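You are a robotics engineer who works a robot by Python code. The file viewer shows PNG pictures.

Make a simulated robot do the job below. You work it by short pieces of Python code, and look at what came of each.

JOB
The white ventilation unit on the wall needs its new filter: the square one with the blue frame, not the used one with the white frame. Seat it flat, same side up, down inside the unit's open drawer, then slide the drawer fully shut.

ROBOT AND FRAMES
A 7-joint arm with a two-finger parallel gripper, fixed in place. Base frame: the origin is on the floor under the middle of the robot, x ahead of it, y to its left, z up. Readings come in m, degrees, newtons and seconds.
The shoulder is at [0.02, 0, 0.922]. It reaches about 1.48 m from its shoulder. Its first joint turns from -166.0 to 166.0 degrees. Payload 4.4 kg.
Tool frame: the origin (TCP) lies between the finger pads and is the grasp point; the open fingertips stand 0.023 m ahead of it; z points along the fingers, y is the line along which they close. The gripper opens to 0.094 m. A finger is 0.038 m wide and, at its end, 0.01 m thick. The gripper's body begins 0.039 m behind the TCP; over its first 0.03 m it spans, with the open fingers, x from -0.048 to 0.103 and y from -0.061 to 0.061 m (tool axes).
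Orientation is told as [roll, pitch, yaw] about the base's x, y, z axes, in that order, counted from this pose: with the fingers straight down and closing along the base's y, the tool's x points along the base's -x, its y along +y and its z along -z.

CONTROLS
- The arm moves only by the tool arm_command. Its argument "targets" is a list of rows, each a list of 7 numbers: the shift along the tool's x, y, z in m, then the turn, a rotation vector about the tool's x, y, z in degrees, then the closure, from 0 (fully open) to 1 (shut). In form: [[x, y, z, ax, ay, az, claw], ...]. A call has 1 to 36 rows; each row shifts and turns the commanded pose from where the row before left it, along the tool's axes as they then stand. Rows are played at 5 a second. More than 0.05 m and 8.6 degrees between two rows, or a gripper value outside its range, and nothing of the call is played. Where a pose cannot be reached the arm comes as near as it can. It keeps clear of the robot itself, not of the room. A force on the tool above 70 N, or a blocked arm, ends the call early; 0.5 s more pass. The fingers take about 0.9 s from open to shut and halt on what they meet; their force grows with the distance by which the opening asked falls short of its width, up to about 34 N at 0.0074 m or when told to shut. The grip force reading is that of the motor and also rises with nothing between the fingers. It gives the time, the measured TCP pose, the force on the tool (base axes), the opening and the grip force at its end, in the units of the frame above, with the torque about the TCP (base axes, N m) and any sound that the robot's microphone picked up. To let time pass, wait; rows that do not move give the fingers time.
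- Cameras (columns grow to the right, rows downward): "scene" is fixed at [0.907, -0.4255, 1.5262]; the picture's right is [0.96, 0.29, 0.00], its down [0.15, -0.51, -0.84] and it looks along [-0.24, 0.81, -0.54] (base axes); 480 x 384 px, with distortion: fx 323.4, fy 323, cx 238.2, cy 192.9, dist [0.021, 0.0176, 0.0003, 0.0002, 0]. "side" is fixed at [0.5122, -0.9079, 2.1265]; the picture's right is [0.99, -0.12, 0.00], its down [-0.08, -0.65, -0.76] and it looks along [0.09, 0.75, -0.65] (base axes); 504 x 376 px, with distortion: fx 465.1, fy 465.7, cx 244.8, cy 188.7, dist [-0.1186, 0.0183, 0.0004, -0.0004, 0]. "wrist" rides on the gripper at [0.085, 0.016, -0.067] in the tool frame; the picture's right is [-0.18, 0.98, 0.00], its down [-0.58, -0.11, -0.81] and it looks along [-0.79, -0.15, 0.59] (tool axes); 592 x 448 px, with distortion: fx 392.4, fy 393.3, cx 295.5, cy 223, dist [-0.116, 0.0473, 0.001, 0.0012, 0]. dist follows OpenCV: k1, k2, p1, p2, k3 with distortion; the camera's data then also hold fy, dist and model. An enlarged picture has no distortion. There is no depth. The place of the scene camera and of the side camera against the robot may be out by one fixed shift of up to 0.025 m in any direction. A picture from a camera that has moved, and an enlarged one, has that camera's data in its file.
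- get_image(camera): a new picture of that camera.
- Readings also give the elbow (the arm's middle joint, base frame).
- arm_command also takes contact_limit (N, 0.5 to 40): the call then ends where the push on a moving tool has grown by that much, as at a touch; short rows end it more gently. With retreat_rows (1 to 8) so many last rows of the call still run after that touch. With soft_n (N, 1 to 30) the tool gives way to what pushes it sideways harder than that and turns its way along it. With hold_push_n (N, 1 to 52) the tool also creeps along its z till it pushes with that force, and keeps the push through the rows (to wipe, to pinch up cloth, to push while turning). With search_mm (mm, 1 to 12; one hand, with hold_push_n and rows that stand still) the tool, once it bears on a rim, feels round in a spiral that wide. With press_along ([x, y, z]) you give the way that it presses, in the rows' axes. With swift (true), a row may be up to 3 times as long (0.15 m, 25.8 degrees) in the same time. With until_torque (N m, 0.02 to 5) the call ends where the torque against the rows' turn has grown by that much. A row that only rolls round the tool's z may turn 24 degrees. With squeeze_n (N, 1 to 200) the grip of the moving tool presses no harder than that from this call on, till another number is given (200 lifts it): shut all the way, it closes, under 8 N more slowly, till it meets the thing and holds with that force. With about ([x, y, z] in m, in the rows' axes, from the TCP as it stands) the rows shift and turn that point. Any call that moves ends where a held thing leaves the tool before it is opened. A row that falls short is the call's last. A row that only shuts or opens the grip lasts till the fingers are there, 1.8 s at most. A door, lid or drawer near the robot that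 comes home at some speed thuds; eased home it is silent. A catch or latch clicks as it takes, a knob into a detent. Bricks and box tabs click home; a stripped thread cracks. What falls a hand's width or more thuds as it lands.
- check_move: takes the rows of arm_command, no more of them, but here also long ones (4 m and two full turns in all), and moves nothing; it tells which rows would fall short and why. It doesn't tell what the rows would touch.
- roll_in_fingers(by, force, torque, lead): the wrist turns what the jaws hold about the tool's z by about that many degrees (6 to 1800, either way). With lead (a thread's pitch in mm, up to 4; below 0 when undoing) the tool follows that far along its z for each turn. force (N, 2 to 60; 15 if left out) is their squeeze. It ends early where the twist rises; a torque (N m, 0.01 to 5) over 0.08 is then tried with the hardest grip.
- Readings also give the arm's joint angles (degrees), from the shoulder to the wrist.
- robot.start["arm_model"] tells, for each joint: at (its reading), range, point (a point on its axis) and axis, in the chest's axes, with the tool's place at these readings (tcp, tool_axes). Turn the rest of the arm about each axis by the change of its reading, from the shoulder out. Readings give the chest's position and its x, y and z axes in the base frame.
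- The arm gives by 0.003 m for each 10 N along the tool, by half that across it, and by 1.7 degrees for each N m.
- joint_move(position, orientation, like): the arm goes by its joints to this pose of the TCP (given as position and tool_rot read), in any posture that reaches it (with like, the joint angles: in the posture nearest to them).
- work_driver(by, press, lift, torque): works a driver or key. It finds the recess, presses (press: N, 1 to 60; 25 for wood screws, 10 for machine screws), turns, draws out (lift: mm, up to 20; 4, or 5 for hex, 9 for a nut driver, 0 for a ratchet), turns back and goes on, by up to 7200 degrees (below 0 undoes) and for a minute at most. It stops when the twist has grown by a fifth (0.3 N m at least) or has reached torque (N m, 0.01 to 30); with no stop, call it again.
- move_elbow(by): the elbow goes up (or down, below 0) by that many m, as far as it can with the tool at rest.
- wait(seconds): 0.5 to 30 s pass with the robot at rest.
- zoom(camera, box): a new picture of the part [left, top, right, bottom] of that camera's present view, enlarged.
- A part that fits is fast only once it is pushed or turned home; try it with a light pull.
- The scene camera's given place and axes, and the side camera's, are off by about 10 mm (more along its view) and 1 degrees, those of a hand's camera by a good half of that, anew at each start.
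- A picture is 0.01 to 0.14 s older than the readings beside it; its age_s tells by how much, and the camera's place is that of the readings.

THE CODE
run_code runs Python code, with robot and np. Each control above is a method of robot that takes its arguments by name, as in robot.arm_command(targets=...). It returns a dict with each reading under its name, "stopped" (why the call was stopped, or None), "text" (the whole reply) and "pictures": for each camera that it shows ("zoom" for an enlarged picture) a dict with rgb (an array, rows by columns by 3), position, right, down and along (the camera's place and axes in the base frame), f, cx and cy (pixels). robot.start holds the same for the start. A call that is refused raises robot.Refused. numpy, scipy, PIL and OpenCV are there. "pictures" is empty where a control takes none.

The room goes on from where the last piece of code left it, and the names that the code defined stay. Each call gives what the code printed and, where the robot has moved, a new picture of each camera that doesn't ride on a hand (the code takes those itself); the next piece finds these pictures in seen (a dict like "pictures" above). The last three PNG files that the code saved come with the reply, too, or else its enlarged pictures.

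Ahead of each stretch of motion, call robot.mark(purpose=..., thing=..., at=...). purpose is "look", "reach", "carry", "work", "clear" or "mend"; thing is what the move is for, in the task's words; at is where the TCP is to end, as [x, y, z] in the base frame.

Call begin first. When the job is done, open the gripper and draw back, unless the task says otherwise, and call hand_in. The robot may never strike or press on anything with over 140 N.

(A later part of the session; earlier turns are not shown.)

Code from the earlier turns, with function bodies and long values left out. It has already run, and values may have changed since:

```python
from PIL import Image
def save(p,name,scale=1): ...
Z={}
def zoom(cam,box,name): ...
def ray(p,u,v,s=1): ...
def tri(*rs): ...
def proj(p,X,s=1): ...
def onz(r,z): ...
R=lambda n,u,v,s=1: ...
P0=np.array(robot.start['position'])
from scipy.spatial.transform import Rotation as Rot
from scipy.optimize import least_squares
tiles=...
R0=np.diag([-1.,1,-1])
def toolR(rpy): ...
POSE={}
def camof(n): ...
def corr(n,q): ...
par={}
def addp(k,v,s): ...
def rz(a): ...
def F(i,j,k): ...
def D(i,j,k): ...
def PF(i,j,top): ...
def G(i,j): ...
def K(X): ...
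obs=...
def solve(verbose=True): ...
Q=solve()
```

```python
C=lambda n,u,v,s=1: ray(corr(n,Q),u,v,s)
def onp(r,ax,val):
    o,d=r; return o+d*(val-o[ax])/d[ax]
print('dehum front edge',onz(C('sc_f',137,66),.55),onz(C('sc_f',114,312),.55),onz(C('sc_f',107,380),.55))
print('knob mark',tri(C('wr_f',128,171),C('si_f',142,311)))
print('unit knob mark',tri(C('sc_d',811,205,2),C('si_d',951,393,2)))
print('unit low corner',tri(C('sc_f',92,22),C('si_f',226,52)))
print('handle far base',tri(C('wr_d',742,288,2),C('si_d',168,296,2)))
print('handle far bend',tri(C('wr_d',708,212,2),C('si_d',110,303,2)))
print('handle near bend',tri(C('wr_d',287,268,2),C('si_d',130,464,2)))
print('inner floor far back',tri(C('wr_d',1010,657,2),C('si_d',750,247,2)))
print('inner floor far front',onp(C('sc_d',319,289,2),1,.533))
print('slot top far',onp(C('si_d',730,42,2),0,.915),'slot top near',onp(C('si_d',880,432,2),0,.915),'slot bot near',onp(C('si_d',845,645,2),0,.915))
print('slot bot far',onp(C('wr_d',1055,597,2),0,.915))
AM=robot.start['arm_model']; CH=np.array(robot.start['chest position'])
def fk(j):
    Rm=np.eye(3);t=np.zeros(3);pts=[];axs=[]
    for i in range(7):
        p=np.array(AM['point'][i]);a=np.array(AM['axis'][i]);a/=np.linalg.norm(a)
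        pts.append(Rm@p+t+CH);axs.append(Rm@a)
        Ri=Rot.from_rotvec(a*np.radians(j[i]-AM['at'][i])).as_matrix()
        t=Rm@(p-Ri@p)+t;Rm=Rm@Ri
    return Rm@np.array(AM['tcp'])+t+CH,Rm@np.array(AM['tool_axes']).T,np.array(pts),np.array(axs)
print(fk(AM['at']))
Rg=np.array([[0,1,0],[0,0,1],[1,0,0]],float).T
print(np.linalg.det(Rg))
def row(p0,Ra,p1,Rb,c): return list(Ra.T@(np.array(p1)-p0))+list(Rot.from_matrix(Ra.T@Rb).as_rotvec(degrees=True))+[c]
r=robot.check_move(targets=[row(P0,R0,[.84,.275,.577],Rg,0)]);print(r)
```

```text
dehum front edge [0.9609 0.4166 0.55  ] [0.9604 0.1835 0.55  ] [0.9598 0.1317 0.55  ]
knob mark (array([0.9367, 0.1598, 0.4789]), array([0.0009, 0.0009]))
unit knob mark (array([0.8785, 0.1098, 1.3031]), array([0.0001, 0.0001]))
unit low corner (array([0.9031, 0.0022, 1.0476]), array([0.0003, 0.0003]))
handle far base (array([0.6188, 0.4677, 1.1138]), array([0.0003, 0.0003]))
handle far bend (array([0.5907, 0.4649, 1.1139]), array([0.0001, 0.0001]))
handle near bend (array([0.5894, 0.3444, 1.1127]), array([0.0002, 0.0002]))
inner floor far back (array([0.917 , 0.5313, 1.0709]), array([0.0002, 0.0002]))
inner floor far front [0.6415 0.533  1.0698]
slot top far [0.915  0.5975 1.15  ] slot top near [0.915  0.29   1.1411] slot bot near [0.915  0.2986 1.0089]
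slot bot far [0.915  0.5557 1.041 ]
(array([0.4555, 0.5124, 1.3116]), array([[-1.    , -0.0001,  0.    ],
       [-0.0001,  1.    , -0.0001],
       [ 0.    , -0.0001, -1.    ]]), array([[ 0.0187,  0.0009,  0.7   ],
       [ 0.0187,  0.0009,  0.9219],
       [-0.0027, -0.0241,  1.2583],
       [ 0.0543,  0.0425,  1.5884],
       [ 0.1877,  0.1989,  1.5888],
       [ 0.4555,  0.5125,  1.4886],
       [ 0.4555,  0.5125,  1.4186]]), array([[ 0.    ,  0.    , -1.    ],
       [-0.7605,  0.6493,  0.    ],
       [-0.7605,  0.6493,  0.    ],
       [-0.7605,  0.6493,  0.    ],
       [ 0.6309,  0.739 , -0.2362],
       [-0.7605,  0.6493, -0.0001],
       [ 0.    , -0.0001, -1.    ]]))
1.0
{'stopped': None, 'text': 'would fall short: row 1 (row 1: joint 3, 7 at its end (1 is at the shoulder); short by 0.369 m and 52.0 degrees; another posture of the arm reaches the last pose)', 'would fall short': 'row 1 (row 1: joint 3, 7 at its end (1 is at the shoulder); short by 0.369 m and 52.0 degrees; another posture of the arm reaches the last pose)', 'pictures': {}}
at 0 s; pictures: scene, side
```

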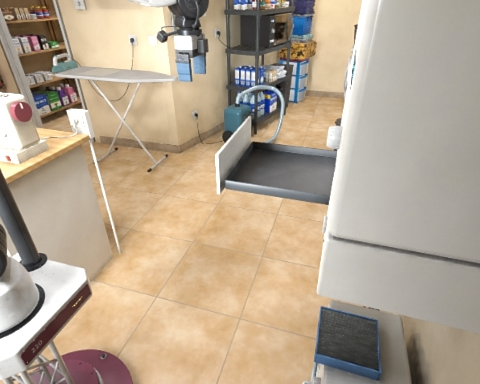

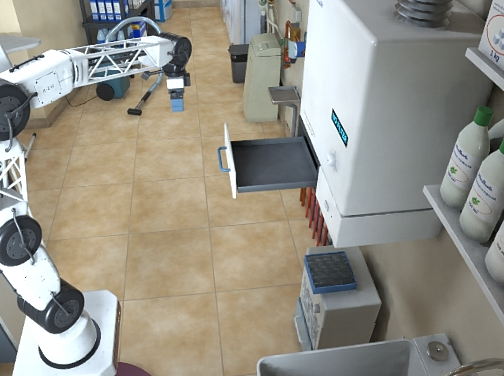

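```python
zoom('side',[0,10,220,175],'si_a'); save(Z['si_a'],'si_a.png',2)
zoom('side',[240,60,400,250],'si_u'); save(Z['si_u'],'si_u.png',2)
zoom('side',[230,220,504,376],'si_s'); save(Z['si_s'],'si_s.png',2)
```

```text
si_a (376, 504, 3) {'position': array([ 0.5122, -0.9079,  2.1265]), 'right': array([ 0.9922, -0.1245,  0.    ]), 'down': array([-0.0814, -0.6482, -0.7571]), 'along': array([ 0.0943,  0.7512, -0.6533]), 'f': 1002.7, 'cx': 556.8, 'cy': 405.8, 'age_s': 0.047}
si_u (376, 504, 3) {'position': array([ 0.5122, -0.9079,  2.1265]), 'right': array([ 0.9922, -0.1245,  0.    ]), 'down': array([-0.0814, -0.6482, -0.7571]), 'along': array([ 0.0943,  0.7512, -0.6533]), 'f': 903.1, 'cx': 102.3, 'cy': 255.5, 'age_s': 0.047}
si_s (376, 504, 3) {'position': array([ 0.5122, -0.9079,  2.1265]), 'right': array([ 0.9922, -0.1245,  0.    ]), 'down': array([-0.0814, -0.6482, -0.7571]), 'along': array([ 0.0943,  0.7512, -0.6533]), 'f': 807.3, 'cx': 26.1, 'cy': 14.9, 'age_s': 0.047}
at 0 s; pictures: si_a.png, si_u.png, si_s.png
```

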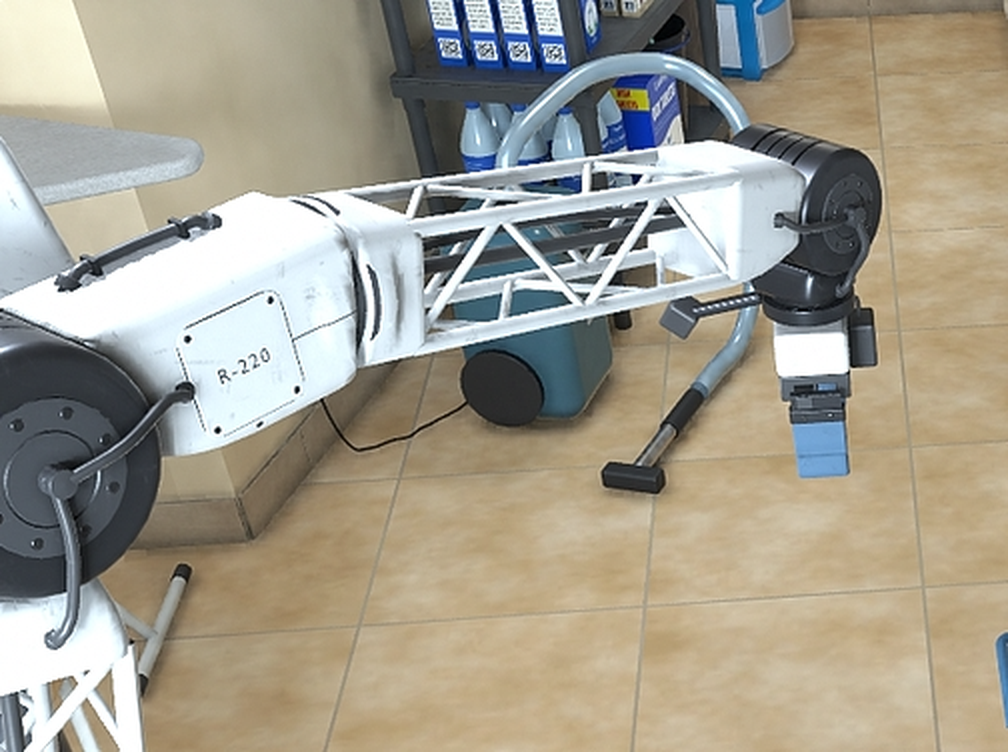

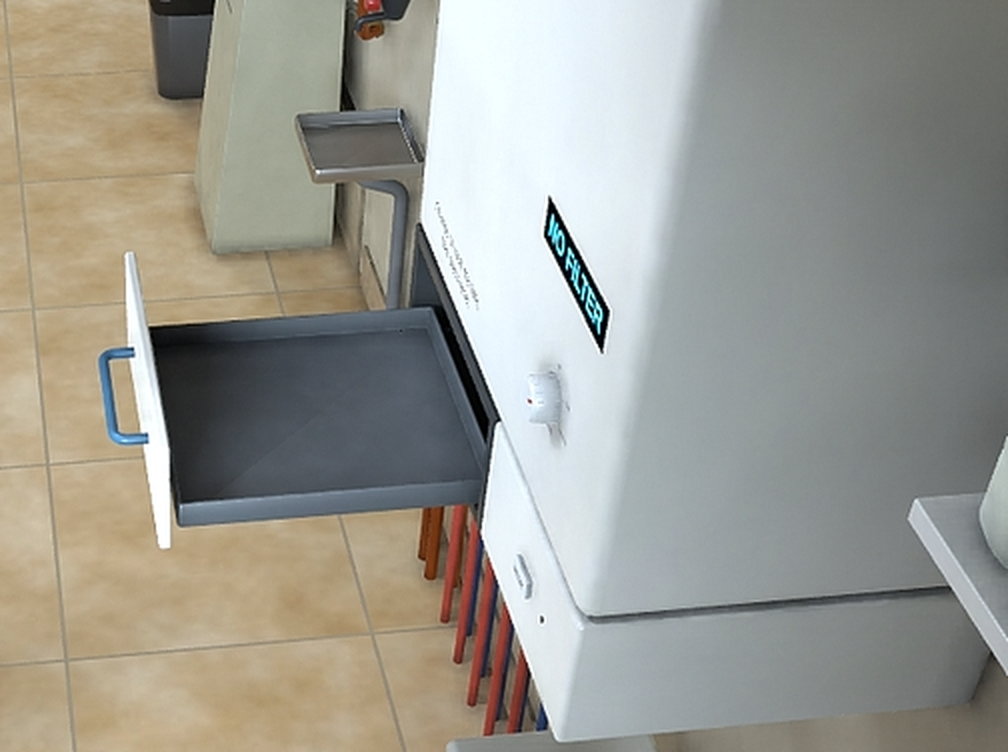

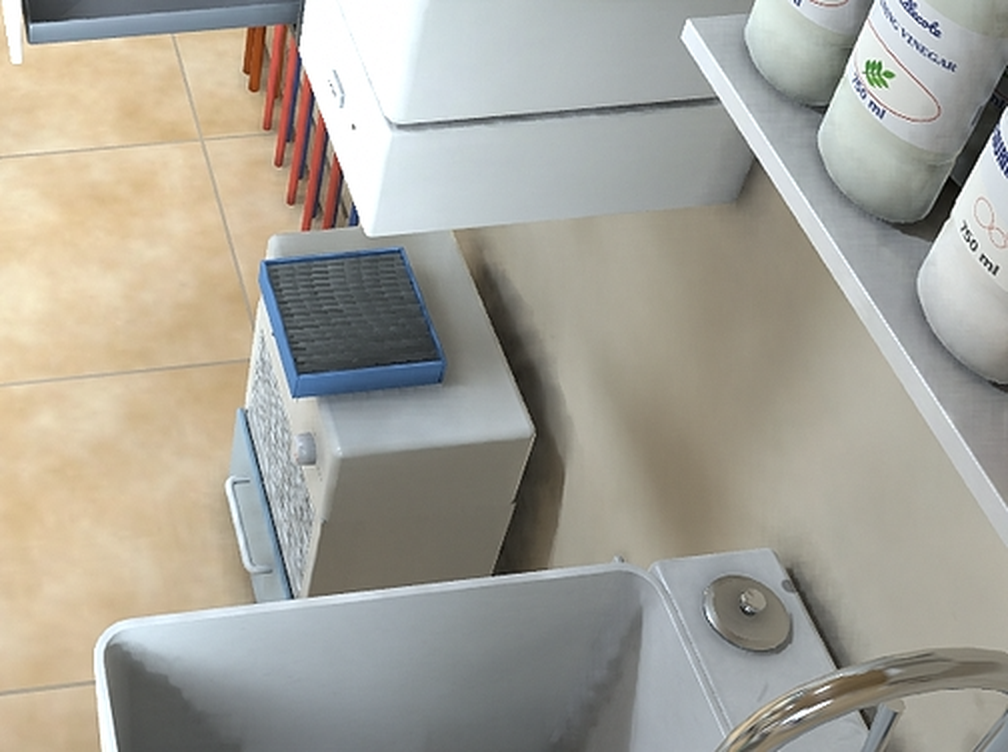

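```python
print('sink edge',onz(C('si_s',110,620,2),.85),onz(C('si_s',630,563,2),.85))
RNG=np.array(AM['range'])
def ik(p,Rt,j0,fix3=None,wreg=1e-4):
    def res(j):
        t,Rm,_,_=fk(j)
        r=list(t-p)+list(0.3*Rot.from_matrix(Rt.T@Rm).as_rotvec())+list(wreg*np.radians(j-np.array(j0)))
        if fix3 is not None: r.append(np.radians(j[2]-fix3))
        return r
    S=least_squares(res,np.array(j0,float)); return S.x,np.linalg.norm(S.fun[:6])
def ori(yaw,tilt,side=1):
    # fingers heading yaw, tilted down by tilt, closing in vertical plane; side=1: camera on the left
    B=Rg if side==1 else Rg@np.diag([-1.,-1,1])
    return Rot.from_euler('yz',[tilt,yaw],degrees=True).as_matrix()@B
BOX={'plate':([.618,.253,1.055],[.63,.553,1.171]),'handle':([.583,.335,1.107],[.62,.475,1.12]),'tray':([.63,.269,1.065],[.92,.537,1.094]),'unit':([.897,0,1.045],[1.3,.57,1.8]),'knob':([.877,.085,1.275],[.9,.135,1.325])}
def dbox(P,b):
    lo,hi=map(np.array,b); return np.linalg.norm(np.maximum(np.maximum(lo-P,P-hi),0),axis=-1)
def armclear(j):
    t,Rm,pts,_=fk(j); out={}
    seg=[(pts[2],pts[3],.1),(pts[3],pts[4],.09),(pts[4],pts[5],.07)]
    for k,b in BOX.items():
        out[k]=round(min((dbox(np.linspace(a,c,20),b)-r).min() for a,c,r in seg),3)
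    return out
for side in (1,-1):
  print('side',side)
  for j3 in (-10,12,40,70):
    j,e=ik(np.array([.933,.275,.577]),ori(0,0,side),[-20,50,j3,100,25,-55,80*side],j3); print(' grasp',j.round(0),round(e,4),fk(j)[2][3],min(armclear(j).values()))
  for tilt in (0,20,45):
   for j3 in (-10,12,40,70):
    j,e=ik(np.array([.775,.36,1.13]),ori(90,tilt,side),[-15,10,j3,100,-90,-75,160 if side==1 else -20],j3); print(' place',tilt,j.round(0),round(e,4),fk(j)[2][3],armclear(j))
```

```text
sink edge [ 0.6457 -0.2184  0.85  ] [ 1.0991 -0.223   0.85  ]
side 1
 grasp [-20.  68. -10. 111.  21. -80.  86.] 0.0 [0.6069 0.2195 1.1825] -0.067
 grasp [-20.  57.  12. 100.  21. -80.  86.] 0.0 [0.5973 0.216  1.1797] -0.067
 grasp [-20.  43.  40.  82.  21. -75.  84.] 0.0 [0.5537 0.1997 1.1646] -0.059
 grasp [-20.  28.  70.  58.  22. -67.  81.] 0.0 [0.4743 0.1702 1.1262] -0.0
 place 0 [-14.  27. -10. 118. -80. -80. 135.] 0.0 [0.3088 0.0706 1.5324] {'plate': np.float64(0.048), 'handle': np.float64(0.134), 'tray': np.float64(0.023), 'unit': np.float64(0.052), 'knob': np.float64(0.11)}
 place 0 [-14.  16.  12. 106. -81. -80. 136.] 0.0 [0.3021 0.069  1.524 ] {'plate': np.float64(0.047), 'handle': np.float64(0.134), 'tray': np.float64(0.023), 'unit': np.float64(0.052), 'knob': np.float64(0.11)}
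 place 0 [-14.   1.  40.  88. -81. -80. 140.] 0.0 [0.2732 0.0621 1.4842] {'plate': np.float64(0.043), 'handle': np.float64(0.131), 'tray': np.float64(0.023), 'unit': np.float64(0.052), 'knob': np.float64(0.112)}
 place 0 [-14. -15.  70.  66. -83. -78. 149.] 0.0 [0.2275 0.0511 1.4034] {'plate': np.float64(0.036), 'handle': np.float64(0.126), 'tray': np.float64(0.023), 'unit': np.float64(0.052), 'knob': np.float64(0.114)}
 place 20 [-14.  24. -10. 115. -97. -67. 145.] 0.0 [0.2765 0.0665 1.5471] {'plate': np.float64(0.063), 'handle': np.float64(0.147), 'tray': np.float64(0.052), 'unit': np.float64(0.052), 'knob': np.float64(0.075)}
 place 20 [-14.  13.  12. 104. -98. -67. 146.] 0.0 [0.2706 0.065  1.5383] {'plate': np.float64(0.062), 'handle': np.float64(0.146), 'tray': np.float64(0.052), 'unit': np.float64(0.052), 'knob': np.float64(0.075)}
 place 20 [ -14.   -2.   40.   86. -100.  -67.  151.] 0.0 [0.2457 0.0587 1.4962] {'plate': np.float64(0.057), 'handle': np.float64(0.144), 'tray': np.float64(0.052), 'unit': np.float64(0.052), 'knob': np.float64(0.075)}
 place 20 [ -14.  -18.   70.   63. -103.  -69.  160.] 0.0 [0.2076 0.049  1.4118] {'plate': np.float64(0.048), 'handle': np.float64(0.139), 'tray': np.float64(0.052), 'unit': np.float64(0.052), 'knob': np.float64(0.075)}
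 place 45 [ -17.   22.  -10.  111. -125.  -56.  165.] 0.0 [0.2508 0.0726 1.5564] {'plate': np.float64(0.086), 'handle': np.float64(0.157), 'tray': np.float64(0.095), 'unit': np.float64(0.052), 'knob': np.float64(0.074)}
 place 45 [ -17.   11.   12.  100. -126.  -56.  166.] 0.0 [0.2461 0.0711 1.5471] {'plate': np.float64(0.085), 'handle': np.float64(0.157), 'tray': np.float64(0.095), 'unit': np.float64(0.052), 'knob': np.float64(0.074)}
 place 45 [ -17.   -4.   40.   82. -128.  -59.  170.] 0.0 [0.2259 0.0649 1.503 ] {'plate': np.float64(0.08), 'handle': np.float64(0.155), 'tray': np.float64(0.095), 'unit': np.float64(0.052), 'knob': np.float64(0.074)}
 place 45 [ -17.  -19.   70.   58. -132.  -64.  178.] 0.0 [0.1969 0.0559 1.415 ] {'plate': np.float64(0.068), 'handle': np.float64(0.149), 'tray': np.float64(0.095), 'unit': np.float64(0.052), 'knob': np.float64(0.074)}
side -1
 grasp [-20.  68. -10. 111.  21. -80. -94.] 0.0 [0.607  0.2195 1.1823] -0.067
 grasp [-20.  57.  12. 100.  21. -80. -94.] 0.0 [0.5974 0.216  1.1795] -0.067
 grasp [-20.  43.  40.  82.  21. -75. -96.] 0.0 [0.5538 0.1998 1.1645] -0.059
 grasp [-20.  28.  70.  58.  22. -67. -99.] 0.0 [0.4744 0.1702 1.126 ] -0.0
 place 0 [-14.  27. -10. 118. -80. -80. -45.] 0.0 [0.3089 0.0707 1.5323] {'plate': np.float64(0.047), 'handle': np.float64(0.134), 'tray': np.float64(0.023), 'unit': np.float64(0.052), 'knob': np.float64(0.11)}
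 place 0 [-14.  16.  12. 106. -81. -80. -44.] 0.0 [0.3022 0.0691 1.524 ] {'plate': np.float64(0.047), 'handle': np.float64(0.134), 'tray': np.float64(0.023), 'unit': np.float64(0.052), 'knob': np.float64(0.11)}
 place 0 [-14.   1.  40.  88. -81. -80. -40.] 0.0 [0.2733 0.0621 1.4841] {'plate': np.float64(0.043), 'handle': np.float64(0.131), 'tray': np.float64(0.023), 'unit': np.float64(0.052), 'knob': np.float64(0.112)}
 place 0 [-14. -15.  70.  66. -83. -78. -31.] 0.0 [0.2276 0.0511 1.4034] {'plate': np.float64(0.036), 'handle': np.float64(0.126), 'tray': np.float64(0.023), 'unit': np.float64(0.052), 'knob': np.float64(0.114)}
 place 20 [-14.  24. -10. 115. -97. -67. -35.] 0.0 [0.2766 0.0665 1.5471] {'plate': np.float64(0.063), 'handle': np.float64(0.147), 'tray': np.float64(0.052), 'unit': np.float64(0.052), 'knob': np.float64(0.075)}
 place 20 [-14.  13.  12. 104. -98. -67. -34.] 0.0 [0.2707 0.065  1.5383] {'plate': np.float64(0.062), 'handle': np.float64(0.146), 'tray': np.float64(0.052), 'unit': np.float64(0.052), 'knob': np.float64(0.075)}
 place 20 [ -14.   -2.   40.   86. -100.  -67.  -29.] 0.0 [0.2457 0.0587 1.4962] {'plate': np.float64(0.057), 'handle': np.float64(0.144), 'tray': np.float64(0.052), 'unit': np.float64(0.052), 'knob': np.float64(0.075)}
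 place 20 [ -14.  -18.   70.   63. -103.  -69.  -20.] 0.0 [0.2076 0.049  1.4118] {'plate': np.float64(0.048), 'handle': np.float64(0.139), 'tray': np.float64(0.052), 'unit': np.float64(0.052), 'knob': np.float64(0.075)}
 place 45 [ -17.   22.  -10.  111. -125.  -56.  -15.] 0.0 [0.2509 0.0726 1.5564] {'plate': np.float64(0.086), 'handle': np.float64(0.157), 'tray': np.float64(0.095), 'unit': np.float64(0.052), 'knob': np.float64(0.074)}
 place 45 [ -17.   11.   12.  100. -126.  -56.  -14.] 0.0 [0.2461 0.0711 1.5471] {'plate': np.float64(0.084), 'handle': np.float64(0.157), 'tray': np.float64(0.095), 'unit': np.float64(0.052), 'knob': np.float64(0.074)}
 place 45 [ -17.   -4.   40.   82. -128.  -59.  -10.] 0.0 [0.2259 0.0649 1.503 ] {'plate': np.float64(0.08), 'handle': np.float64(0.155), 'tray': np.float64(0.095), 'unit': np.float64(0.052), 'knob': np.float64(0.074)}
 place 45 [ -17.  -19.   70.   58. -132.  -64.   -2.] 0.0 [0.1969 0.0559 1.415 ] {'plate': np.float64(0.068), 'handle': np.float64(0.149), 'tray': np.float64(0.095), 'unit': np.float64(0.052), 'knob': np.float64(0.074)}
at 0 s; pictures: none, as the robot has not moved
```

```python
from PIL import ImageDraw
def overlay(n,curves,s=2,out=None,q=None):
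    p=corr(n,q or Q); im=Image.fromarray(p['rgb']); im=im.resize((im.width*s,im.height*s),Image.LANCZOS); d=ImageDraw.Draw(im)
    for c,col in curves: d.line([tuple(x) for x in proj(p,np.array(c),s)],fill=col,width=1)
    im.save(out or n+'_o.png')
def circ(c,a,r):
    a=a/np.linalg.norm(a); u=np.cross(a,[.1,.2,1]);u/=np.linalg.norm(u);v=np.cross(a,u)
    return [c+r*(np.cos(t)*u+np.sin(t)*v) for t in np.linspace(0,2*np.pi,50)]
t,Rm,pts,axs=fk(AM['at'])
a=axs[3]; f=axs[4]; up=np.cross(f,a)
def rect(c,w,h): return [c+a*w*i+up*h*k for i,k in [(1,1),(1,-1),(-1,-1),(-1,1),(1,1)]]
cv=[([pts[3],pts[4],pts[5],t],'red'),([pts[3]+a*.1,pts[3]-a*.1],'yellow'),(circ(pts[3]-a*.06,a,.07),'lime'),(circ(pts[3]+a*.06,a,.07),'lime'),
(circ(pts[5]-a*.04,a,.045),'lime'),(circ(pts[5]+a*.04,a,.045),'lime'),([pts[5]+a*.06,pts[5]-a*.06],'yellow'),(rect(pts[4],.045,.045),'red'),(rect(pts[5]-f*.07,.035,.035),'red')]
overlay('si_a',cv)
for yaw,y in ((0,.275),(10,.26),(20,.245)):
  for j3 in (60,70,80,90,94):
    j,e=ik(np.array([.933,y,.577]),ori(yaw,0,1),[-20,50,j3,100,25,-55,80],j3); print(' grasp',yaw,j.round(0),round(e,4),fk(j)[2][3],fk(j)[2][4],min(armclear(j).values()))
```

```text
grasp 0 [-20.  33.  60.  66.  22. -70.  82.] 0.0 [0.5039 0.1812 1.1423] [0.6136 0.2221 0.9734] -0.025
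 grasp 0 [-20.  28.  70.  58.  22. -67.  81.] 0.0 [0.4743 0.1702 1.1262] [0.5928 0.2144 0.9641] -0.0
 grasp 0 [-20.  23.  80.  49.  23. -64.  80.] 0.0 [0.4422 0.1583 1.106 ] [0.5701 0.206  0.9523] 0.027
 grasp 0 [-20.  20.  90.  39.  24. -60.  78.] 0.0 [0.408  0.1456 1.081 ] [0.5458 0.1969 0.9374] 0.058
 grasp 0 [ -20. -254.   94.  250.  -90.   20.  180.] 0.0 [0.1711 0.0575 0.5276] [0.3582 0.1271 0.5767] 0.297
 grasp 10 [-17.  32.  60.  68.   8. -70.  87.] 0.0 [0.5114 0.1529 1.147 ] [0.6204 0.1866 0.976 ] -0.003
 grasp 10 [-17.  27.  70.  60.   8. -67.  87.] 0.0 [0.481  0.1435 1.1315] [0.599  0.18   0.9672] 0.016
 grasp 10 [-17.  23.  80.  51.   8. -63.  86.] 0.0 [0.448  0.1333 1.112 ] [0.5758 0.1729 0.9558] 0.04
 grasp 10 [-17.  19.  90.  41.   8. -59.  86.] 0.0 [0.413  0.1225 1.0879] [0.5509 0.1652 0.9415] 0.068
 grasp 10 [ -17. -252.   94.  248.   94.   -7.   -4.] 0.0 [0.1628 0.0453 0.5229] [0.3532 0.1042 0.5735] 0.307
 grasp 20 [-14.  32.  60.  69.  -7. -71.  92.] 0.0 [0.5188 0.1236 1.1486] [0.6285 0.1506 0.9769] 0.026
 grasp 20 [-14.  27.  70.  60.  -7. -67.  93.] 0.0 [0.4878 0.116  1.1333] [0.6068 0.1453 0.9682] 0.04
 grasp 20 [-14.  22.  80.  51.  -7. -64.  93.] 0.0 [0.4542 0.1077 1.114 ] [0.5831 0.1394 0.957 ] 0.06
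 grasp 20 [-14.  18.  90.  41.  -7. -60.  94.] 0.0 [0.4185 0.099  1.0902] [0.5578 0.1332 0.9429] 0.084
 grasp 20 [ -14. -252.   94.  247.   84.    6.    6.] 0.0 [0.1612 0.0358 0.5214] [0.3545 0.0834 0.5725] 0.314
at 0 s; pictures: si_a_o.png
```

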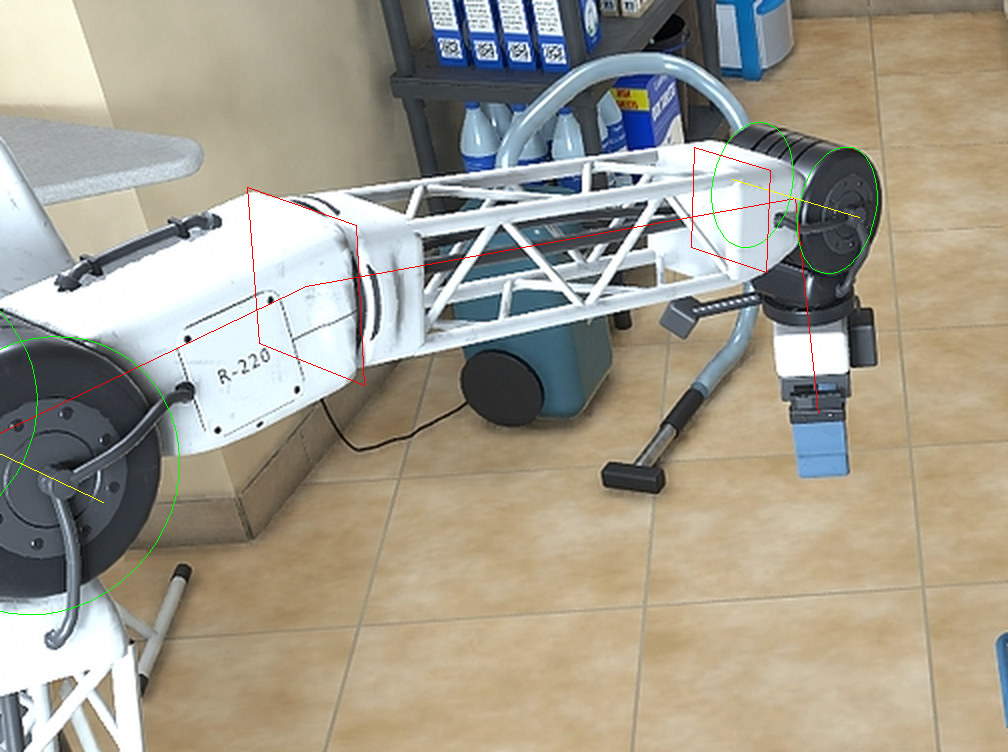

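```python
BOX['sink']=([.62,-.8,.45],[1.25,-.205,.92]); BOX['dehum']=([.935,.08,0],[1.22,.46,.557]); BOX['base']=([-.25,-.2,0],[.22,.25,.72])
def toolpts(side=1,filt=False):
    P=[[x,y,z] for x in(-.02,.02) for y in(-.06,0,.06) for z in(.023,-.01)]+[[x,y,z] for x in(-.048,.03) for y in(-.066,0,.066) for z in(-.04,-.1)]+[[x,y,z] for x in(.08,.118) for y in(-.005,.04) for z in(-.052,-.1)]
    if filt: P+=[[x,y,z] for x in np.linspace(-.09,.09,7) for y in(-.02,.02) for z in np.linspace(0,.18,7)]
    return np.array(P)
def allclear(j,filt=False,skip=()):
    t,Rm,pts,_=fk(j); T=toolpts(filt=filt)@Rm.T+t
    seg=[(pts[3],pts[3],.085),(pts[3],pts[4],.07),(pts[4],pts[5],.06),(pts[5],pts[6],.06)]
    a=min((min((dbox(np.linspace(p,c,12),b)-r).min() for p,c,r in seg),k) for k,b in BOX.items() if k not in skip)
    g=min((dbox(T,b).min(),k) for k,b in BOX.items() if k not in skip)
    return (round(float(a[0]),3),a[1]),(round(float(g[0]),3),g[1])
J0=np.array(AM['at'])
for tgt,yaw in (([.83,.275,.58],0),([.75,.275,.58],0),([.7,.33,.6],5),([.6,.4,.62],10)):
    j,e=ik(np.array(tgt),ori(yaw,0,1),[-20,20,86,50,25,-65,80],86); print(tgt,j.round(1),e)
    for s in np.linspace(0,1,11):
        jj=J0+(j-J0)*s; print('  ',round(s,1),fk(jj)[0],allclear(jj))
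```

```text
[0.83, 0.275, 0.58] [-23.4  14.6  86.   57.   25.1 -69.6  80.7] 5.716891077029454e-09
   0.0 [0.4555 0.5124 1.3116] ((0.236, 'plate'), (0.185, 'plate'))
   0.1 [0.5286 0.5556 1.2385] ((0.139, 'plate'), (0.082, 'plate'))
   0.2 [0.6011 0.5846 1.1627] ((0.04, 'plate'), (0.007, 'plate'))
   0.3 [0.6707 0.5978 1.085 ] ((-0.047, 'plate'), (0.0, 'tray'))
   0.4 [0.7347 0.594  1.0063] ((-0.056, 'plate'), (0.0, 'tray'))
   0.5 [0.79   0.5732 0.9276] ((-0.06, 'plate'), (0.014, 'tray'))
   0.6 [0.8332 0.536  0.8501] ((-0.06, 'plate'), (0.098, 'tray'))
   0.7 [0.8613 0.4843 0.7751] ((-0.027, 'plate'), (0.171, 'dehum'))
   0.8 [0.8713 0.421  0.7041] ((0.009, 'plate'), (0.1, 'dehum'))
   0.9 [0.8612 0.3497 0.6386] ((0.039, 'plate'), (0.061, 'dehum'))
   1.0 [0.83  0.275 0.58 ] ((0.076, 'plate'), (0.082, 'dehum'))
[0.75, 0.275, 0.58] [-26.3  10.9  86.   66.5  27.3 -75.2  82.5] 8.170417315823714e-08
   0.0 [0.4555 0.5124 1.3116] ((0.236, 'plate'), (0.185, 'plate'))
   0.1 [0.5214 0.5543 1.2331] ((0.138, 'plate'), (0.085, 'plate'))
   0.2 [0.5856 0.5823 1.1531] ((0.038, 'plate'), (0.009, 'plate'))
   0.3 [0.6465 0.5947 1.0723] ((-0.056, 'plate'), (0.0, 'tray'))
   0.4 [0.7016 0.5904 0.9918] ((-0.06, 'plate'), (0.0, 'tray'))
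   0.5 [0.7479 0.5693 0.9124] ((-0.06, 'plate'), (0.03, 'tray'))
   0.6 [0.7826 0.5321 0.8354] ((-0.025, 'handle'), (0.113, 'tray'))
   0.7 [0.8023 0.4807 0.7621] ((0.009, 'handle'), (0.192, 'dehum'))
   0.8 [0.8046 0.418  0.6941] ((0.048, 'plate'), (0.142, 'dehum'))
   0.9 [0.7874 0.348  0.633 ] ((0.077, 'plate'), (0.132, 'dehum'))
   1.0 [0.75  0.275 0.58 ] ((0.101, 'plate'), (0.162, 'dehum'))
[0.7, 0.33, 0.6] [-31.8   7.5  86.   70.8  27.7 -76.   82.8] 1.4837089653399774e-08
   0.0 [0.4555 0.5124 1.3116] ((0.236, 'plate'), (0.185, 'plate'))
   0.1 [0.5131 0.5561 1.2329] ((0.142, 'plate'), (0.093, 'plate'))
   0.2 [0.5685 0.5874 1.1534] ((0.048, 'plate'), (0.024, 'plate'))
   0.3 [0.6204 0.6044 1.0739] ((-0.03, 'plate'), (0.0, 'tray'))
   0.4 [0.6669 0.606  0.995 ] ((-0.06, 'plate'), (0.0, 'tray'))
   0.5 [0.7059 0.5917 0.9179] ((-0.044, 'plate'), (0.029, 'tray'))
   0.6 [0.7347 0.5619 0.8435] ((0.002, 'handle'), (0.105, 'tray'))
   0.7 [0.7506 0.5181 0.7731] ((0.039, 'handle'), (0.184, 'tray'))
   0.8 [0.7512 0.4626 0.7082] ((0.07, 'handle'), (0.194, 'dehum'))
   0.9 [0.7347 0.3986 0.65  ] ((0.095, 'handle'), (0.186, 'dehum'))
   1.0 [0.7  0.33 0.6 ] ((0.127, 'plate'), (0.21, 'dehum'))
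[0.6, 0.4, 0.62] [-42.1   3.1  86.   77.5  32.9 -78.7  82.8] 1.375301134213988e-08
   0.0 [0.4555 0.5124 1.3116] ((0.236, 'plate'), (0.185, 'plate'))
   0.1 [0.4984 0.5617 1.2314] ((0.149, 'plate'), (0.106, 'plate'))
   0.2 [0.538  0.5998 1.1514] ((0.067, 'plate'), (0.052, 'plate'))
   0.3 [0.574  0.6249 1.0723] ((0.017, 'plate'), (0.028, 'plate'))
   0.4 [0.6057 0.6353 0.9947] ((0.001, 'plate'), (0.014, 'plate'))
   0.5 [0.6314 0.6301 0.9195] ((0.009, 'plate'), (0.04, 'plate'))
   0.6 [0.6492 0.6092 0.8475] ((0.058, 'handle'), (0.093, 'plate'))
   0.7 [0.6569 0.5734 0.7801] ((0.098, 'handle'), (0.168, 'plate'))
   0.8 [0.6524 0.5247 0.7188] ((0.131, 'handle'), (0.241, 'plate'))
   0.9 [0.6338 0.4657 0.665 ] ((0.152, 'handle'), (0.287, 'dehum'))
   1.0 [0.6  0.4  0.62] ((0.149, 'base'), (0.302, 'base'))
at 0 s; pictures: none, as the robot has not moved
```

```python
print(onz(C('si_t',222,626,2),.68),onz(C('si_t',262,655,2),.68))
for tgt,yaw,tilt in (([.5,.42,.68],20,20),([.5,.42,.68],20,35),([.5,.38,.68],15,30),([.53,.36,.66],10,30),([.48,.45,.68],25,25),([.55,.35,.64],10,40),([.5,.33,.68],10,30)):
    j,e=ik(np.array(tgt),ori(yaw,tilt,1),[-40,0,86,80,25,-65,80],86); print(tgt,yaw,tilt,j.round(1),e)
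    cl=[allclear(J0+(j-J0)*s) for s in np.linspace(0,1,31)]
    ps=np.array([fk(J0+(j-J0)*s)[0] for s in np.linspace(0,1,31)]); d=(ps[-1]-ps[0]);d/=np.linalg.norm(d)
    print('   ',min(c[0] for c in cl),min(c[1] for c in cl),np.linalg.norm(np.cross(ps-ps[0],d),axis=1).max())
    j,e=ik(np.array(tgt),ori(yaw,tilt,1),[-40,30,30,120,25,-65,80],30)
    cl=[allclear(J0+(j-J0)*s) for s in np.linspace(0,1,31)]
    print('    j3=30',j.round(0),min(c[0] for c in cl),min(c[1] for c in cl))
```

```text
[0.1253 0.2169 0.68  ] [0.1691 0.1752 0.68  ]
[0.5, 0.42, 0.68] 20 20 [-48.1 -16.   86.   91.4  33.2 -53.9  79.3] 3.7354012520672043e-07
    (0.058, 'handle') (0.061, 'handle') 0.1425703055617795
    j3=30 [-48.  27.  30. 125.  28. -72.  91.] (0.052, 'plate') (0.053, 'plate')
[0.5, 0.42, 0.68] 20 35 [-47.  -20.4  86.   90.7  40.2 -35.1  71.6] 4.622016613657534e-08
    (0.056, 'handle') (0.061, 'plate') 0.12265303959035587
    j3=30 [-47.  22.  30. 125.  28. -52.  88.] (0.05, 'handle') (0.049, 'plate')
[0.5, 0.38, 0.68] 15 30 [-45.5 -20.6  86.   93.9  40.2 -42.9  74.7] 3.7138269551150225e-08
    (0.05, 'handle') (0.049, 'plate') 0.13345813401118833
    j3=30 [-46.  24.  30. 127.  30. -61.  90.] (0.044, 'handle') (0.041, 'plate')
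[0.53, 0.36, 0.66] 10 30 [-42.7 -16.9  86.   91.3  42.  -44.3  75. ] 3.4883640581623254e-08
    (0.031, 'handle') (0.033, 'plate') 0.14442859711633474
    j3=30 [-43.  26.  30. 125.  32. -61.  91.] (0.027, 'handle') (0.023, 'plate')
[0.48, 0.45, 0.68] 25 25 [-50.4 -17.4  86.   91.   32.1 -47.   78.2] 2.497018800059501e-08
    (0.071, 'handle') (0.07, 'handle') 0.13018987594970124
    j3=30 [-50.  25.  30. 125.  25. -65.  90.] (0.064, 'plate') (0.063, 'handle')
[0.55, 0.35, 0.64] 10 40 [-39.3 -16.1  86.   88.7  44.1 -32.6  70.6] 5.232119896577572e-08
    (0.011, 'handle') (0.016, 'plate') 0.13612212519933695
    j3=30 [-39.  26.  30. 123.  30. -49.  89.] (0.008, 'handle') (0.007, 'plate')
[0.5, 0.33, 0.68] 10 30 [-42.5 -22.5  86.   97.1  41.6 -44.5  75.3] 3.819878883829653e-08
    (0.039, 'handle') (0.039, 'plate') 0.13709619342674031
    j3=30 [-42.  23.  30. 130.  32. -63.  92.] (0.031, 'handle') (0.032, 'plate')
at 0 s; pictures: none, as the robot has not moved
```

```python
def rpy(Rt): return Rot.from_matrix(Rt@R0.T).as_euler('xyz',degrees=True)
A=np.array([.47,.455,.69]);RA=ori(25,25,1)
jA,e=ik(A,RA,[-48,-16,86,90,33,-50,80],86)
cl=[allclear(J0+(jA-J0)*s) for s in np.linspace(0,1,31)]
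print(jA,min(c[0] for c in cl),min(c[1] for c in cl),rpy(RA))
assert np.allclose(toolR(rpy(RA)),RA,atol=1e-6)
robot.mark(purpose='reach',thing='new filter with the blue frame',at=[0.932,0.275,0.577])
st=robot.joint_move(position=A.tolist(),orientation=rpy(RA).tolist(),like=jA.tolist())
print(st['text'])
```

```text
[-51.6246 -18.9741  86.      91.6666  34.0501 -46.5139  77.0311] (0.079, 'handle') (0.077, 'handle') [ 65.   0. -65.]
time_s: 4.5
position: [0.4699, 0.455, 0.6903]
tool_rot: [64.8, 0.1, -65.1]
force: [0.0, 0.3, 0.9]
torque: [0.01, -0.03, -0.01]
grip_width: 0.0939
gripper_force: 0.0
joint angles: [-51.8, -18.0, 85.0, 92.2, 34.2, -46.9, 77.4]
elbow: [0.1593, 0.176, 1.3304]
chest position: [-0.0013, 0.0009, 0.9219]
chest axes: [[1.0, 0.0, 0.0], [0.0, 1.0, 0.0], [0.0, 0.0, 1.0]]
at 4 s; pictures: scene, side
```

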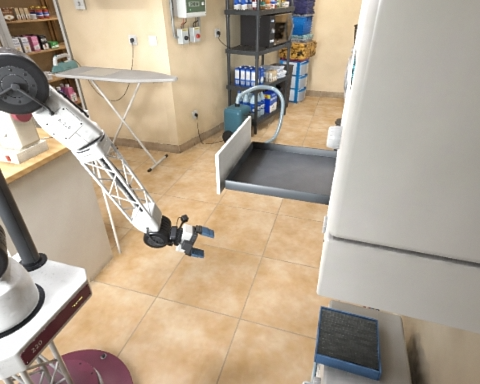

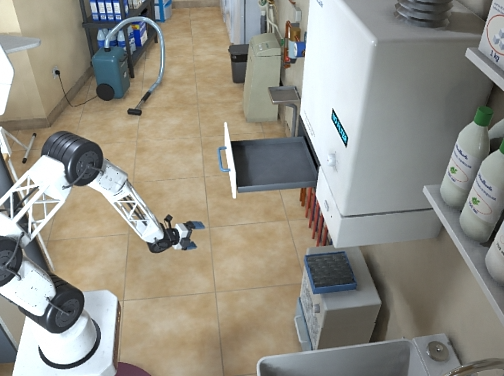

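```python
def wpic(name,box=None,s=2):
    if box is None: Z[name]=robot.get_image(camera='wrist')['pictures']['wrist']
    else: Z[name]=robot.zoom(camera='wrist',box=box)['pictures']['zoom']
    POSE[name]=(np.array(st['position']),toolR(st['tool_rot'])); save(Z[name],name+'.png',s)
def fpic(name,box,s=2):
    Z[name]=robot.zoom(camera={'sc':'scene','si':'side'}[name[:2]],box=box)['pictures']['zoom']
    POSE[name]=(np.array(st['position']),toolR(st['tool_rot'])); save(Z[name],name+'.png',s)
wpic('wr1'); fpic('sc_g1',[150,205,230,269]); fpic('si_g1',[140,200,224,263])
B=np.array([.86,.275,.58])
for s in np.linspace(0,1,9):
    p=A+(B-A)*s;Rt=ori(25*(1-s),25*(1-s))
    print(round(s,2),p,[allclear(ik(p,Rt,[-35,20,j3,90,25,-60,80],j3)[0])[0][0] for j3 in (20,50,70,85)])
```

```text
0.0 [0.47  0.455 0.69 ] [0.118, 0.118, 0.118, 0.118]
0.12 [0.5187 0.4325 0.6762] [0.131, 0.131, 0.131, 0.127]
0.25 [0.5675 0.41   0.6625] [0.093, 0.133, 0.152, 0.146]
0.38 [0.6162 0.3875 0.6487] [0.049, 0.092, 0.137, 0.171]
0.5 [0.665 0.365 0.635] [0.011, 0.057, 0.105, 0.148]
0.62 [0.7137 0.3425 0.6212] [-0.015, 0.034, 0.082, 0.125]
0.75 [0.7625 0.32   0.6075] [-0.026, 0.016, 0.058, 0.096]
0.88 [0.8113 0.2975 0.5938] [-0.051, -0.009, 0.034, 0.074]
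1.0 [0.86  0.275 0.58 ] [-0.066, -0.021, 0.026, 0.067]
at 4 s; pictures: wr1.png, sc_g1.png, si_g1.png
```

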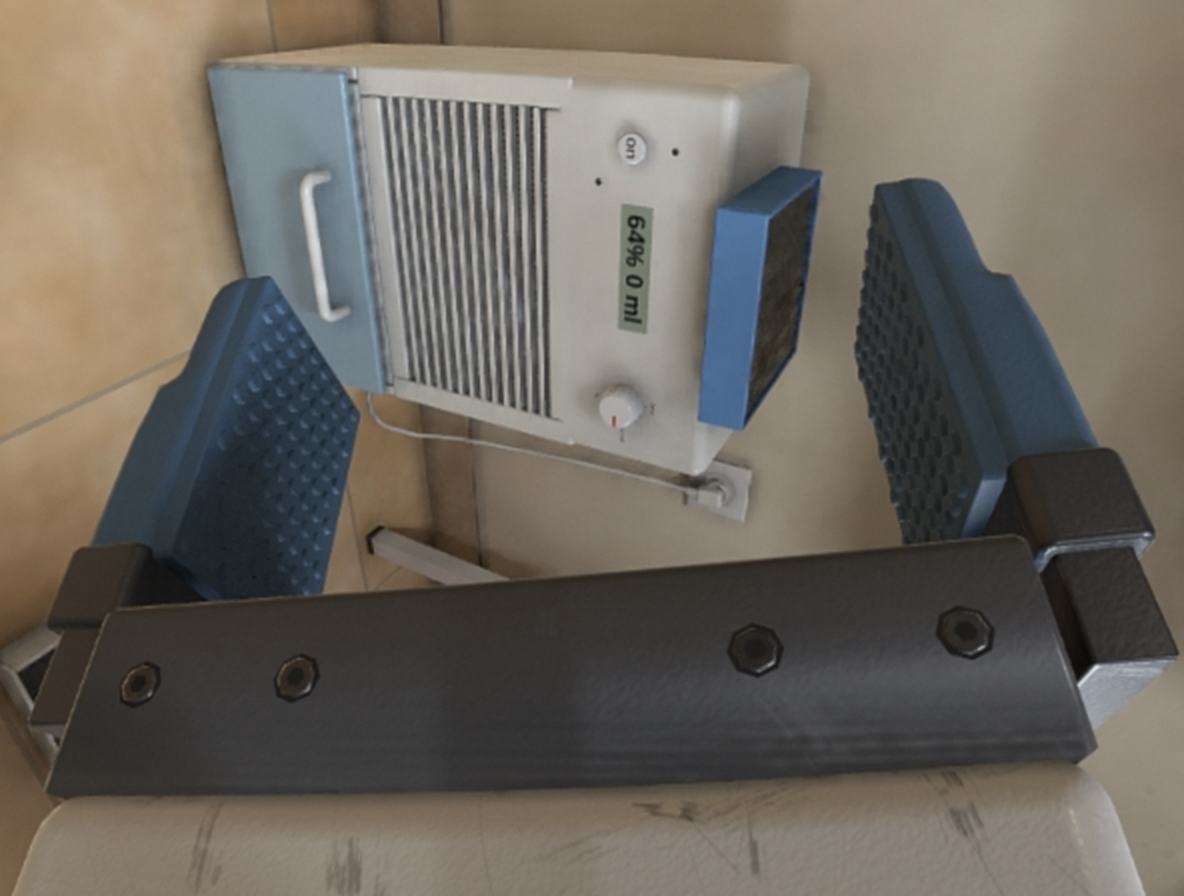

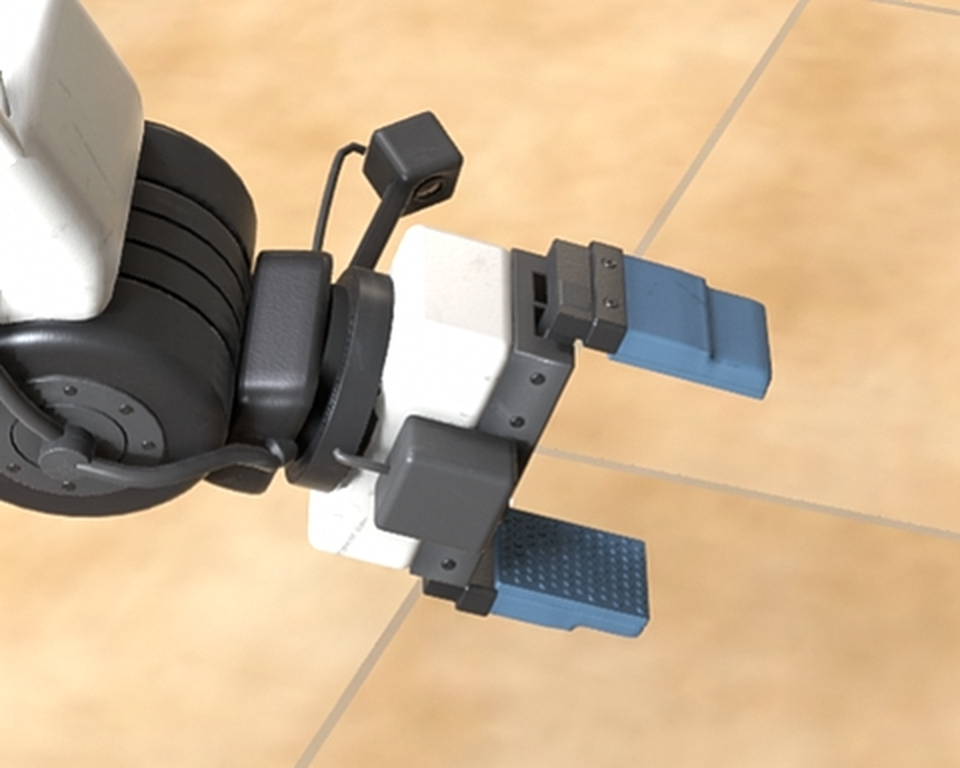

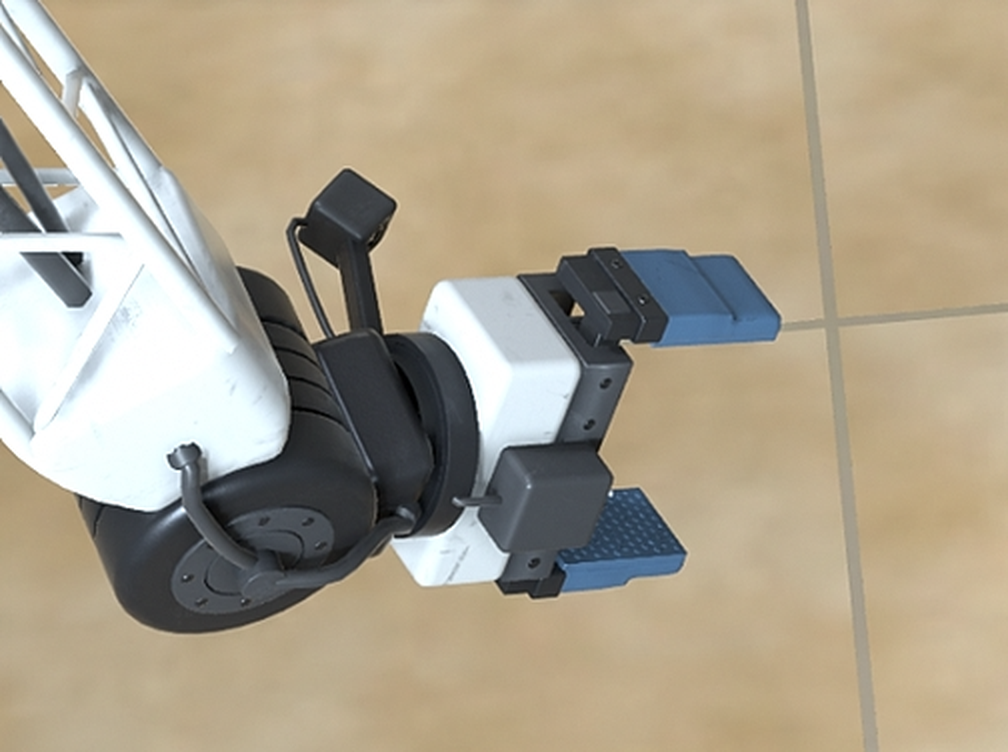

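```python
wpic('wr1z',[290,60,430,230])
def T(n,x): return K(POSE[n][0]+POSE[n][1]@np.array(x))
POSE['sc_g']=POSE['si_g']=POSE['wr0']
obs+=[('sc_g1',647,540,2,T('sc_g1',[.019,-.047,.023]),5),('sc_g1',651,618,2,T('sc_g1',[-.019,-.047,.023]),5),('sc_g1',766,303,2,T('sc_g1',[.019,.057,.023]),5),('sc_g1',765,400,2,T('sc_g1',[-.019,.047,.023]),5),
('si_g1',638,487,2,T('si_g1',[.019,-.047,.023]),5),('si_g1',688,553,2,T('si_g1',[-.019,-.047,.023]),5),('si_g1',732,254,2,T('si_g1',[.019,.057,.023]),5),('si_g1',777,340,2,T('si_g1',[-.019,.047,.023]),5),
('wr1',718,207,2,F(0,1,1),1.5),('wr1',770,216,2,F(0,1,0),1.5),('wr1',743,430,2,F(0,-1,0),1.5),('wr1',698,420,2,F(0,-1,1),1.5),('wr1',822,171,2,F(1,1,0),1.5),('wr1',780,165,2,F(1,1,1),1.5)]
Q=solve()
def CT(n,u,v,s=2):
    o,d=C(n,u,v,s);p,Rt=POSE[n]; return Rt.T@(o-p),Rt.T@d
print('body corner -x -y front',tri(CT('sc_g',538,453),CT('si_g',595,459),CT('sc_g1',468,586),CT('si_g1',549,578)))
print('body corner +x -y front',tri(CT('si_g',408,470),CT('wr0',107,608)))
print('body corner -x +y front',tri(CT('sc_g1',573,362),CT('si_g1',633,362)), onp(CT('sc_g1',573,362),0,-.025))
print('holder -x -y front outer',tri(CT('sc_g',497,515),CT('si_g',580,523),CT('sc_g1',484,616),CT('si_g1',556,598)))
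print('holder +x -y front outer',tri(CT('sc_g',334,508),CT('si_g',431,532),CT('wr0',76,548)))
print('step -x -y',tri(CT('sc_g',505,646),CT('si_g',583,611),CT('sc_g1',573,631),CT('si_g1',626,586)))
print('step +x -y',tri(CT('sc_g',356,637),CT('si_g',447,620),CT('wr0',160,387)))
print('white back -x -y',tri(CT('sc_g',524,190),CT('sc_g1',308,548),CT('si_g1',418,588)))
print('dots',tri(C('wr_f',424.5,126),C('wr1',598,181,2)),tri(C('wr_f',465,175.5),C('wr1',675,152,2)))
print('display',tri(C('wr_f',401,148),C('wr1',622,204,2)),tri(C('wr_f',249,172),C('wr1',617,328,2)))
jc=np.array(st['joint angles'])
jB,e=ik(B,ori(0,0),[-22,20,85,50,25,-65,80],85)
for s in np.linspace(0,1,7): print(fk(jc+(jB-jc)*s)[0],allclear(jc+(jB-jc)*s))
```

```text
scr0 0.0055±0.0014; sct0 -0.0103±0.0057; scr1 0.0089±0.0010; sct1 0.0056±0.0057; scr2 0.0142±0.0025; sct2 -0.0035±0.0057; sir0 -0.0023±0.0013; sit0 0.0067±0.0058; sir1 -0.0025±0.0010; sit1 0.0007±0.0058; sir2 0.0020±0.0025; sit2 -0.0057±0.0057; wrr0 -0.0012±0.0012; wrt0 0.0067±0.0008; wrr1 -0.0011±0.0010; wrt1 0.0016±0.0006; wrr2 -0.0068±0.0025; wrt2 -0.0049±0.0009; sh0 -0.0065±0.0061; sh1 0.0113±0.0059; sh2 -0.0165±0.0057; gx 0.5478±0.0015; gy 0.6693±0.0016; gp 0.5050±0.0009; ga 0.0021±0.0024; fx 0.9312±0.0008; fy 0.2818±0.0009; fz 0.5988±0.0008; fa 0.0018±0.0033; fw 0.1779±0.0006; fl 0.1784±0.0006; fh 0.0385±0.0007; dx 0.6363±0.0008; dy 0.4053±0.0007; dz 1.0946±0.0008; da 0.0008±0.0032; dw 0.2650±0.0016; dl 0.2805±0.0016; dh 0.0269±0.0014; pw 0.2961±0.0012; pt 1.1705±0.0008; pb 1.0588±0.0009; px -0.0133±0.0008; hz 1.1200±1.0000; hw 0.1200±1.0000
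rms 0.4421915355694914
body corner -x -y front (array([-0.0257, -0.0468, -0.0391]), array([0.0006, 0.0006, 0.0005, 0.0005]))
body corner +x -y front (array([ 0.0264, -0.0463, -0.0393]), array([0.0002, 0.0002]))
body corner -x +y front (array([-0.0261,  0.0481, -0.0399]), array([0.0002, 0.0002])) [-0.025   0.0475 -0.0396]
holder -x -y front outer (array([-0.0206, -0.0614, -0.028 ]), array([0.0002, 0.0004, 0.0003, 0.0003]))
holder +x -y front outer (array([ 0.0211, -0.0603, -0.0276]), array([0.0001, 0.    , 0.0001]))
step -x -y (array([-0.0192, -0.0598,  0.0013]), array([0.0004, 0.0006, 0.0006, 0.0004]))
step +x -y (array([ 0.0192, -0.0599,  0.0009]), array([0.0001, 0.0004, 0.0004]))
white back -x -y (array([-0.0267, -0.046 , -0.0924]), array([0.0015, 0.0013, 0.0003]))
dots (array([0.9612, 0.3713, 0.4483]), array([0., 0.])) (array([0.9609, 0.4009, 0.5135]), array([0.0001, 0.0001]))
display (array([0.9608, 0.3553, 0.4705]), array([0., 0.])) (array([0.9615, 0.246 , 0.4691]), array([0.0005, 0.0005]))
[0.4691 0.4558 0.6893] ((0.119, 'base'), (0.197, 'base'))
[0.5416 0.4524 0.679 ] ((0.154, 'base'), (0.257, 'base'))
[0.6135 0.4378 0.6651] ((0.181, 'handle'), (0.305, 'plate'))
[0.6831 0.4122 0.6481] ((0.138, 'handle'), (0.24, 'dehum'))
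[0.7485 0.3761 0.628 ] ((0.107, 'handle'), (0.17, 'dehum'))
[0.808  0.33   0.6052] ((0.076, 'plate'), (0.107, 'dehum'))
[0.86  0.275 0.58 ] ((0.067, 'plate'), (0.052, 'dehum'))
at 4 s; pictures: wr1z.png
```

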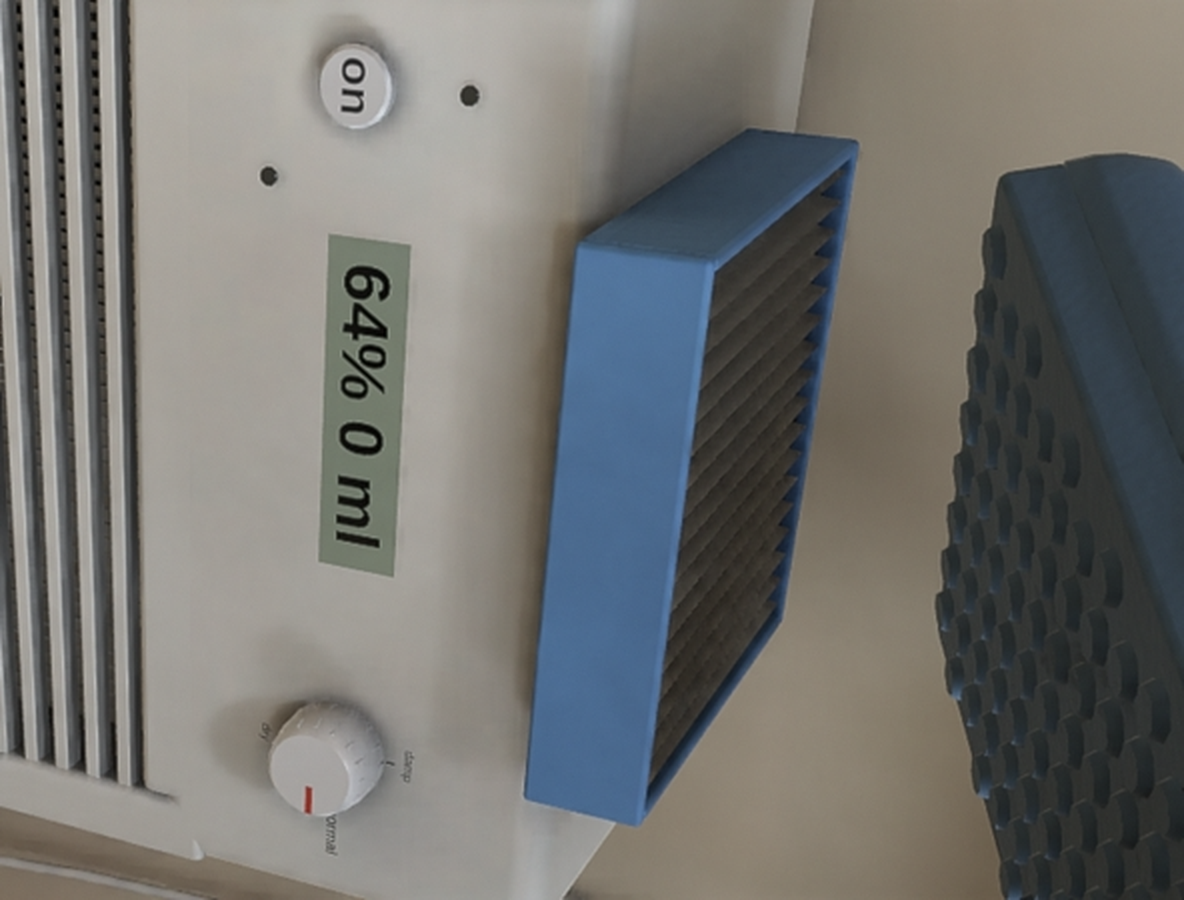

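```python
B=np.array([.88,.282,.5795])
jB,e=ik(B,ori(0,0),[-22,20,85,50,25,-65,80],85)
robot.mark(purpose='reach',thing='new filter with the blue frame',at=[0.934,0.282,0.5795])
st=robot.joint_move(position=B.tolist(),orientation=rpy(ori(0,0)).tolist(),like=jB.tolist())
print(st['text'])
wpic('wr2')
def fbox(q): 
    return [([F(i,j,k)(q) for i,j in ((0,-1),(0,1),(1,1),(1,-1),(0,-1))],'red') for k in (0,1)]
fpic('sc_g2',[270,290,388,384])
```

```text
time_s: 8.7
position: [0.8806, 0.2822, 0.5804]
tool_rot: [90.2, 0.0, -89.8]
force: [0.1, -0.2, 0.1]
torque: [0.01, 0.01, -0.03]
grip_width: 0.0939
gripper_force: 0.1
joint angles: [-22.4, 18.3, 84.3, 51.9, 24.4, -66.6, 79.8]
elbow: [0.4161, 0.1607, 1.1211]
chest position: [-0.0013, 0.0009, 0.9219]
chest axes: [[1.0, 0.0, 0.0], [0.0, 1.0, 0.0], [0.0, 0.0, 1.0]]
at 9 s; pictures: scene, side, wr2.png, sc_g2.png
```

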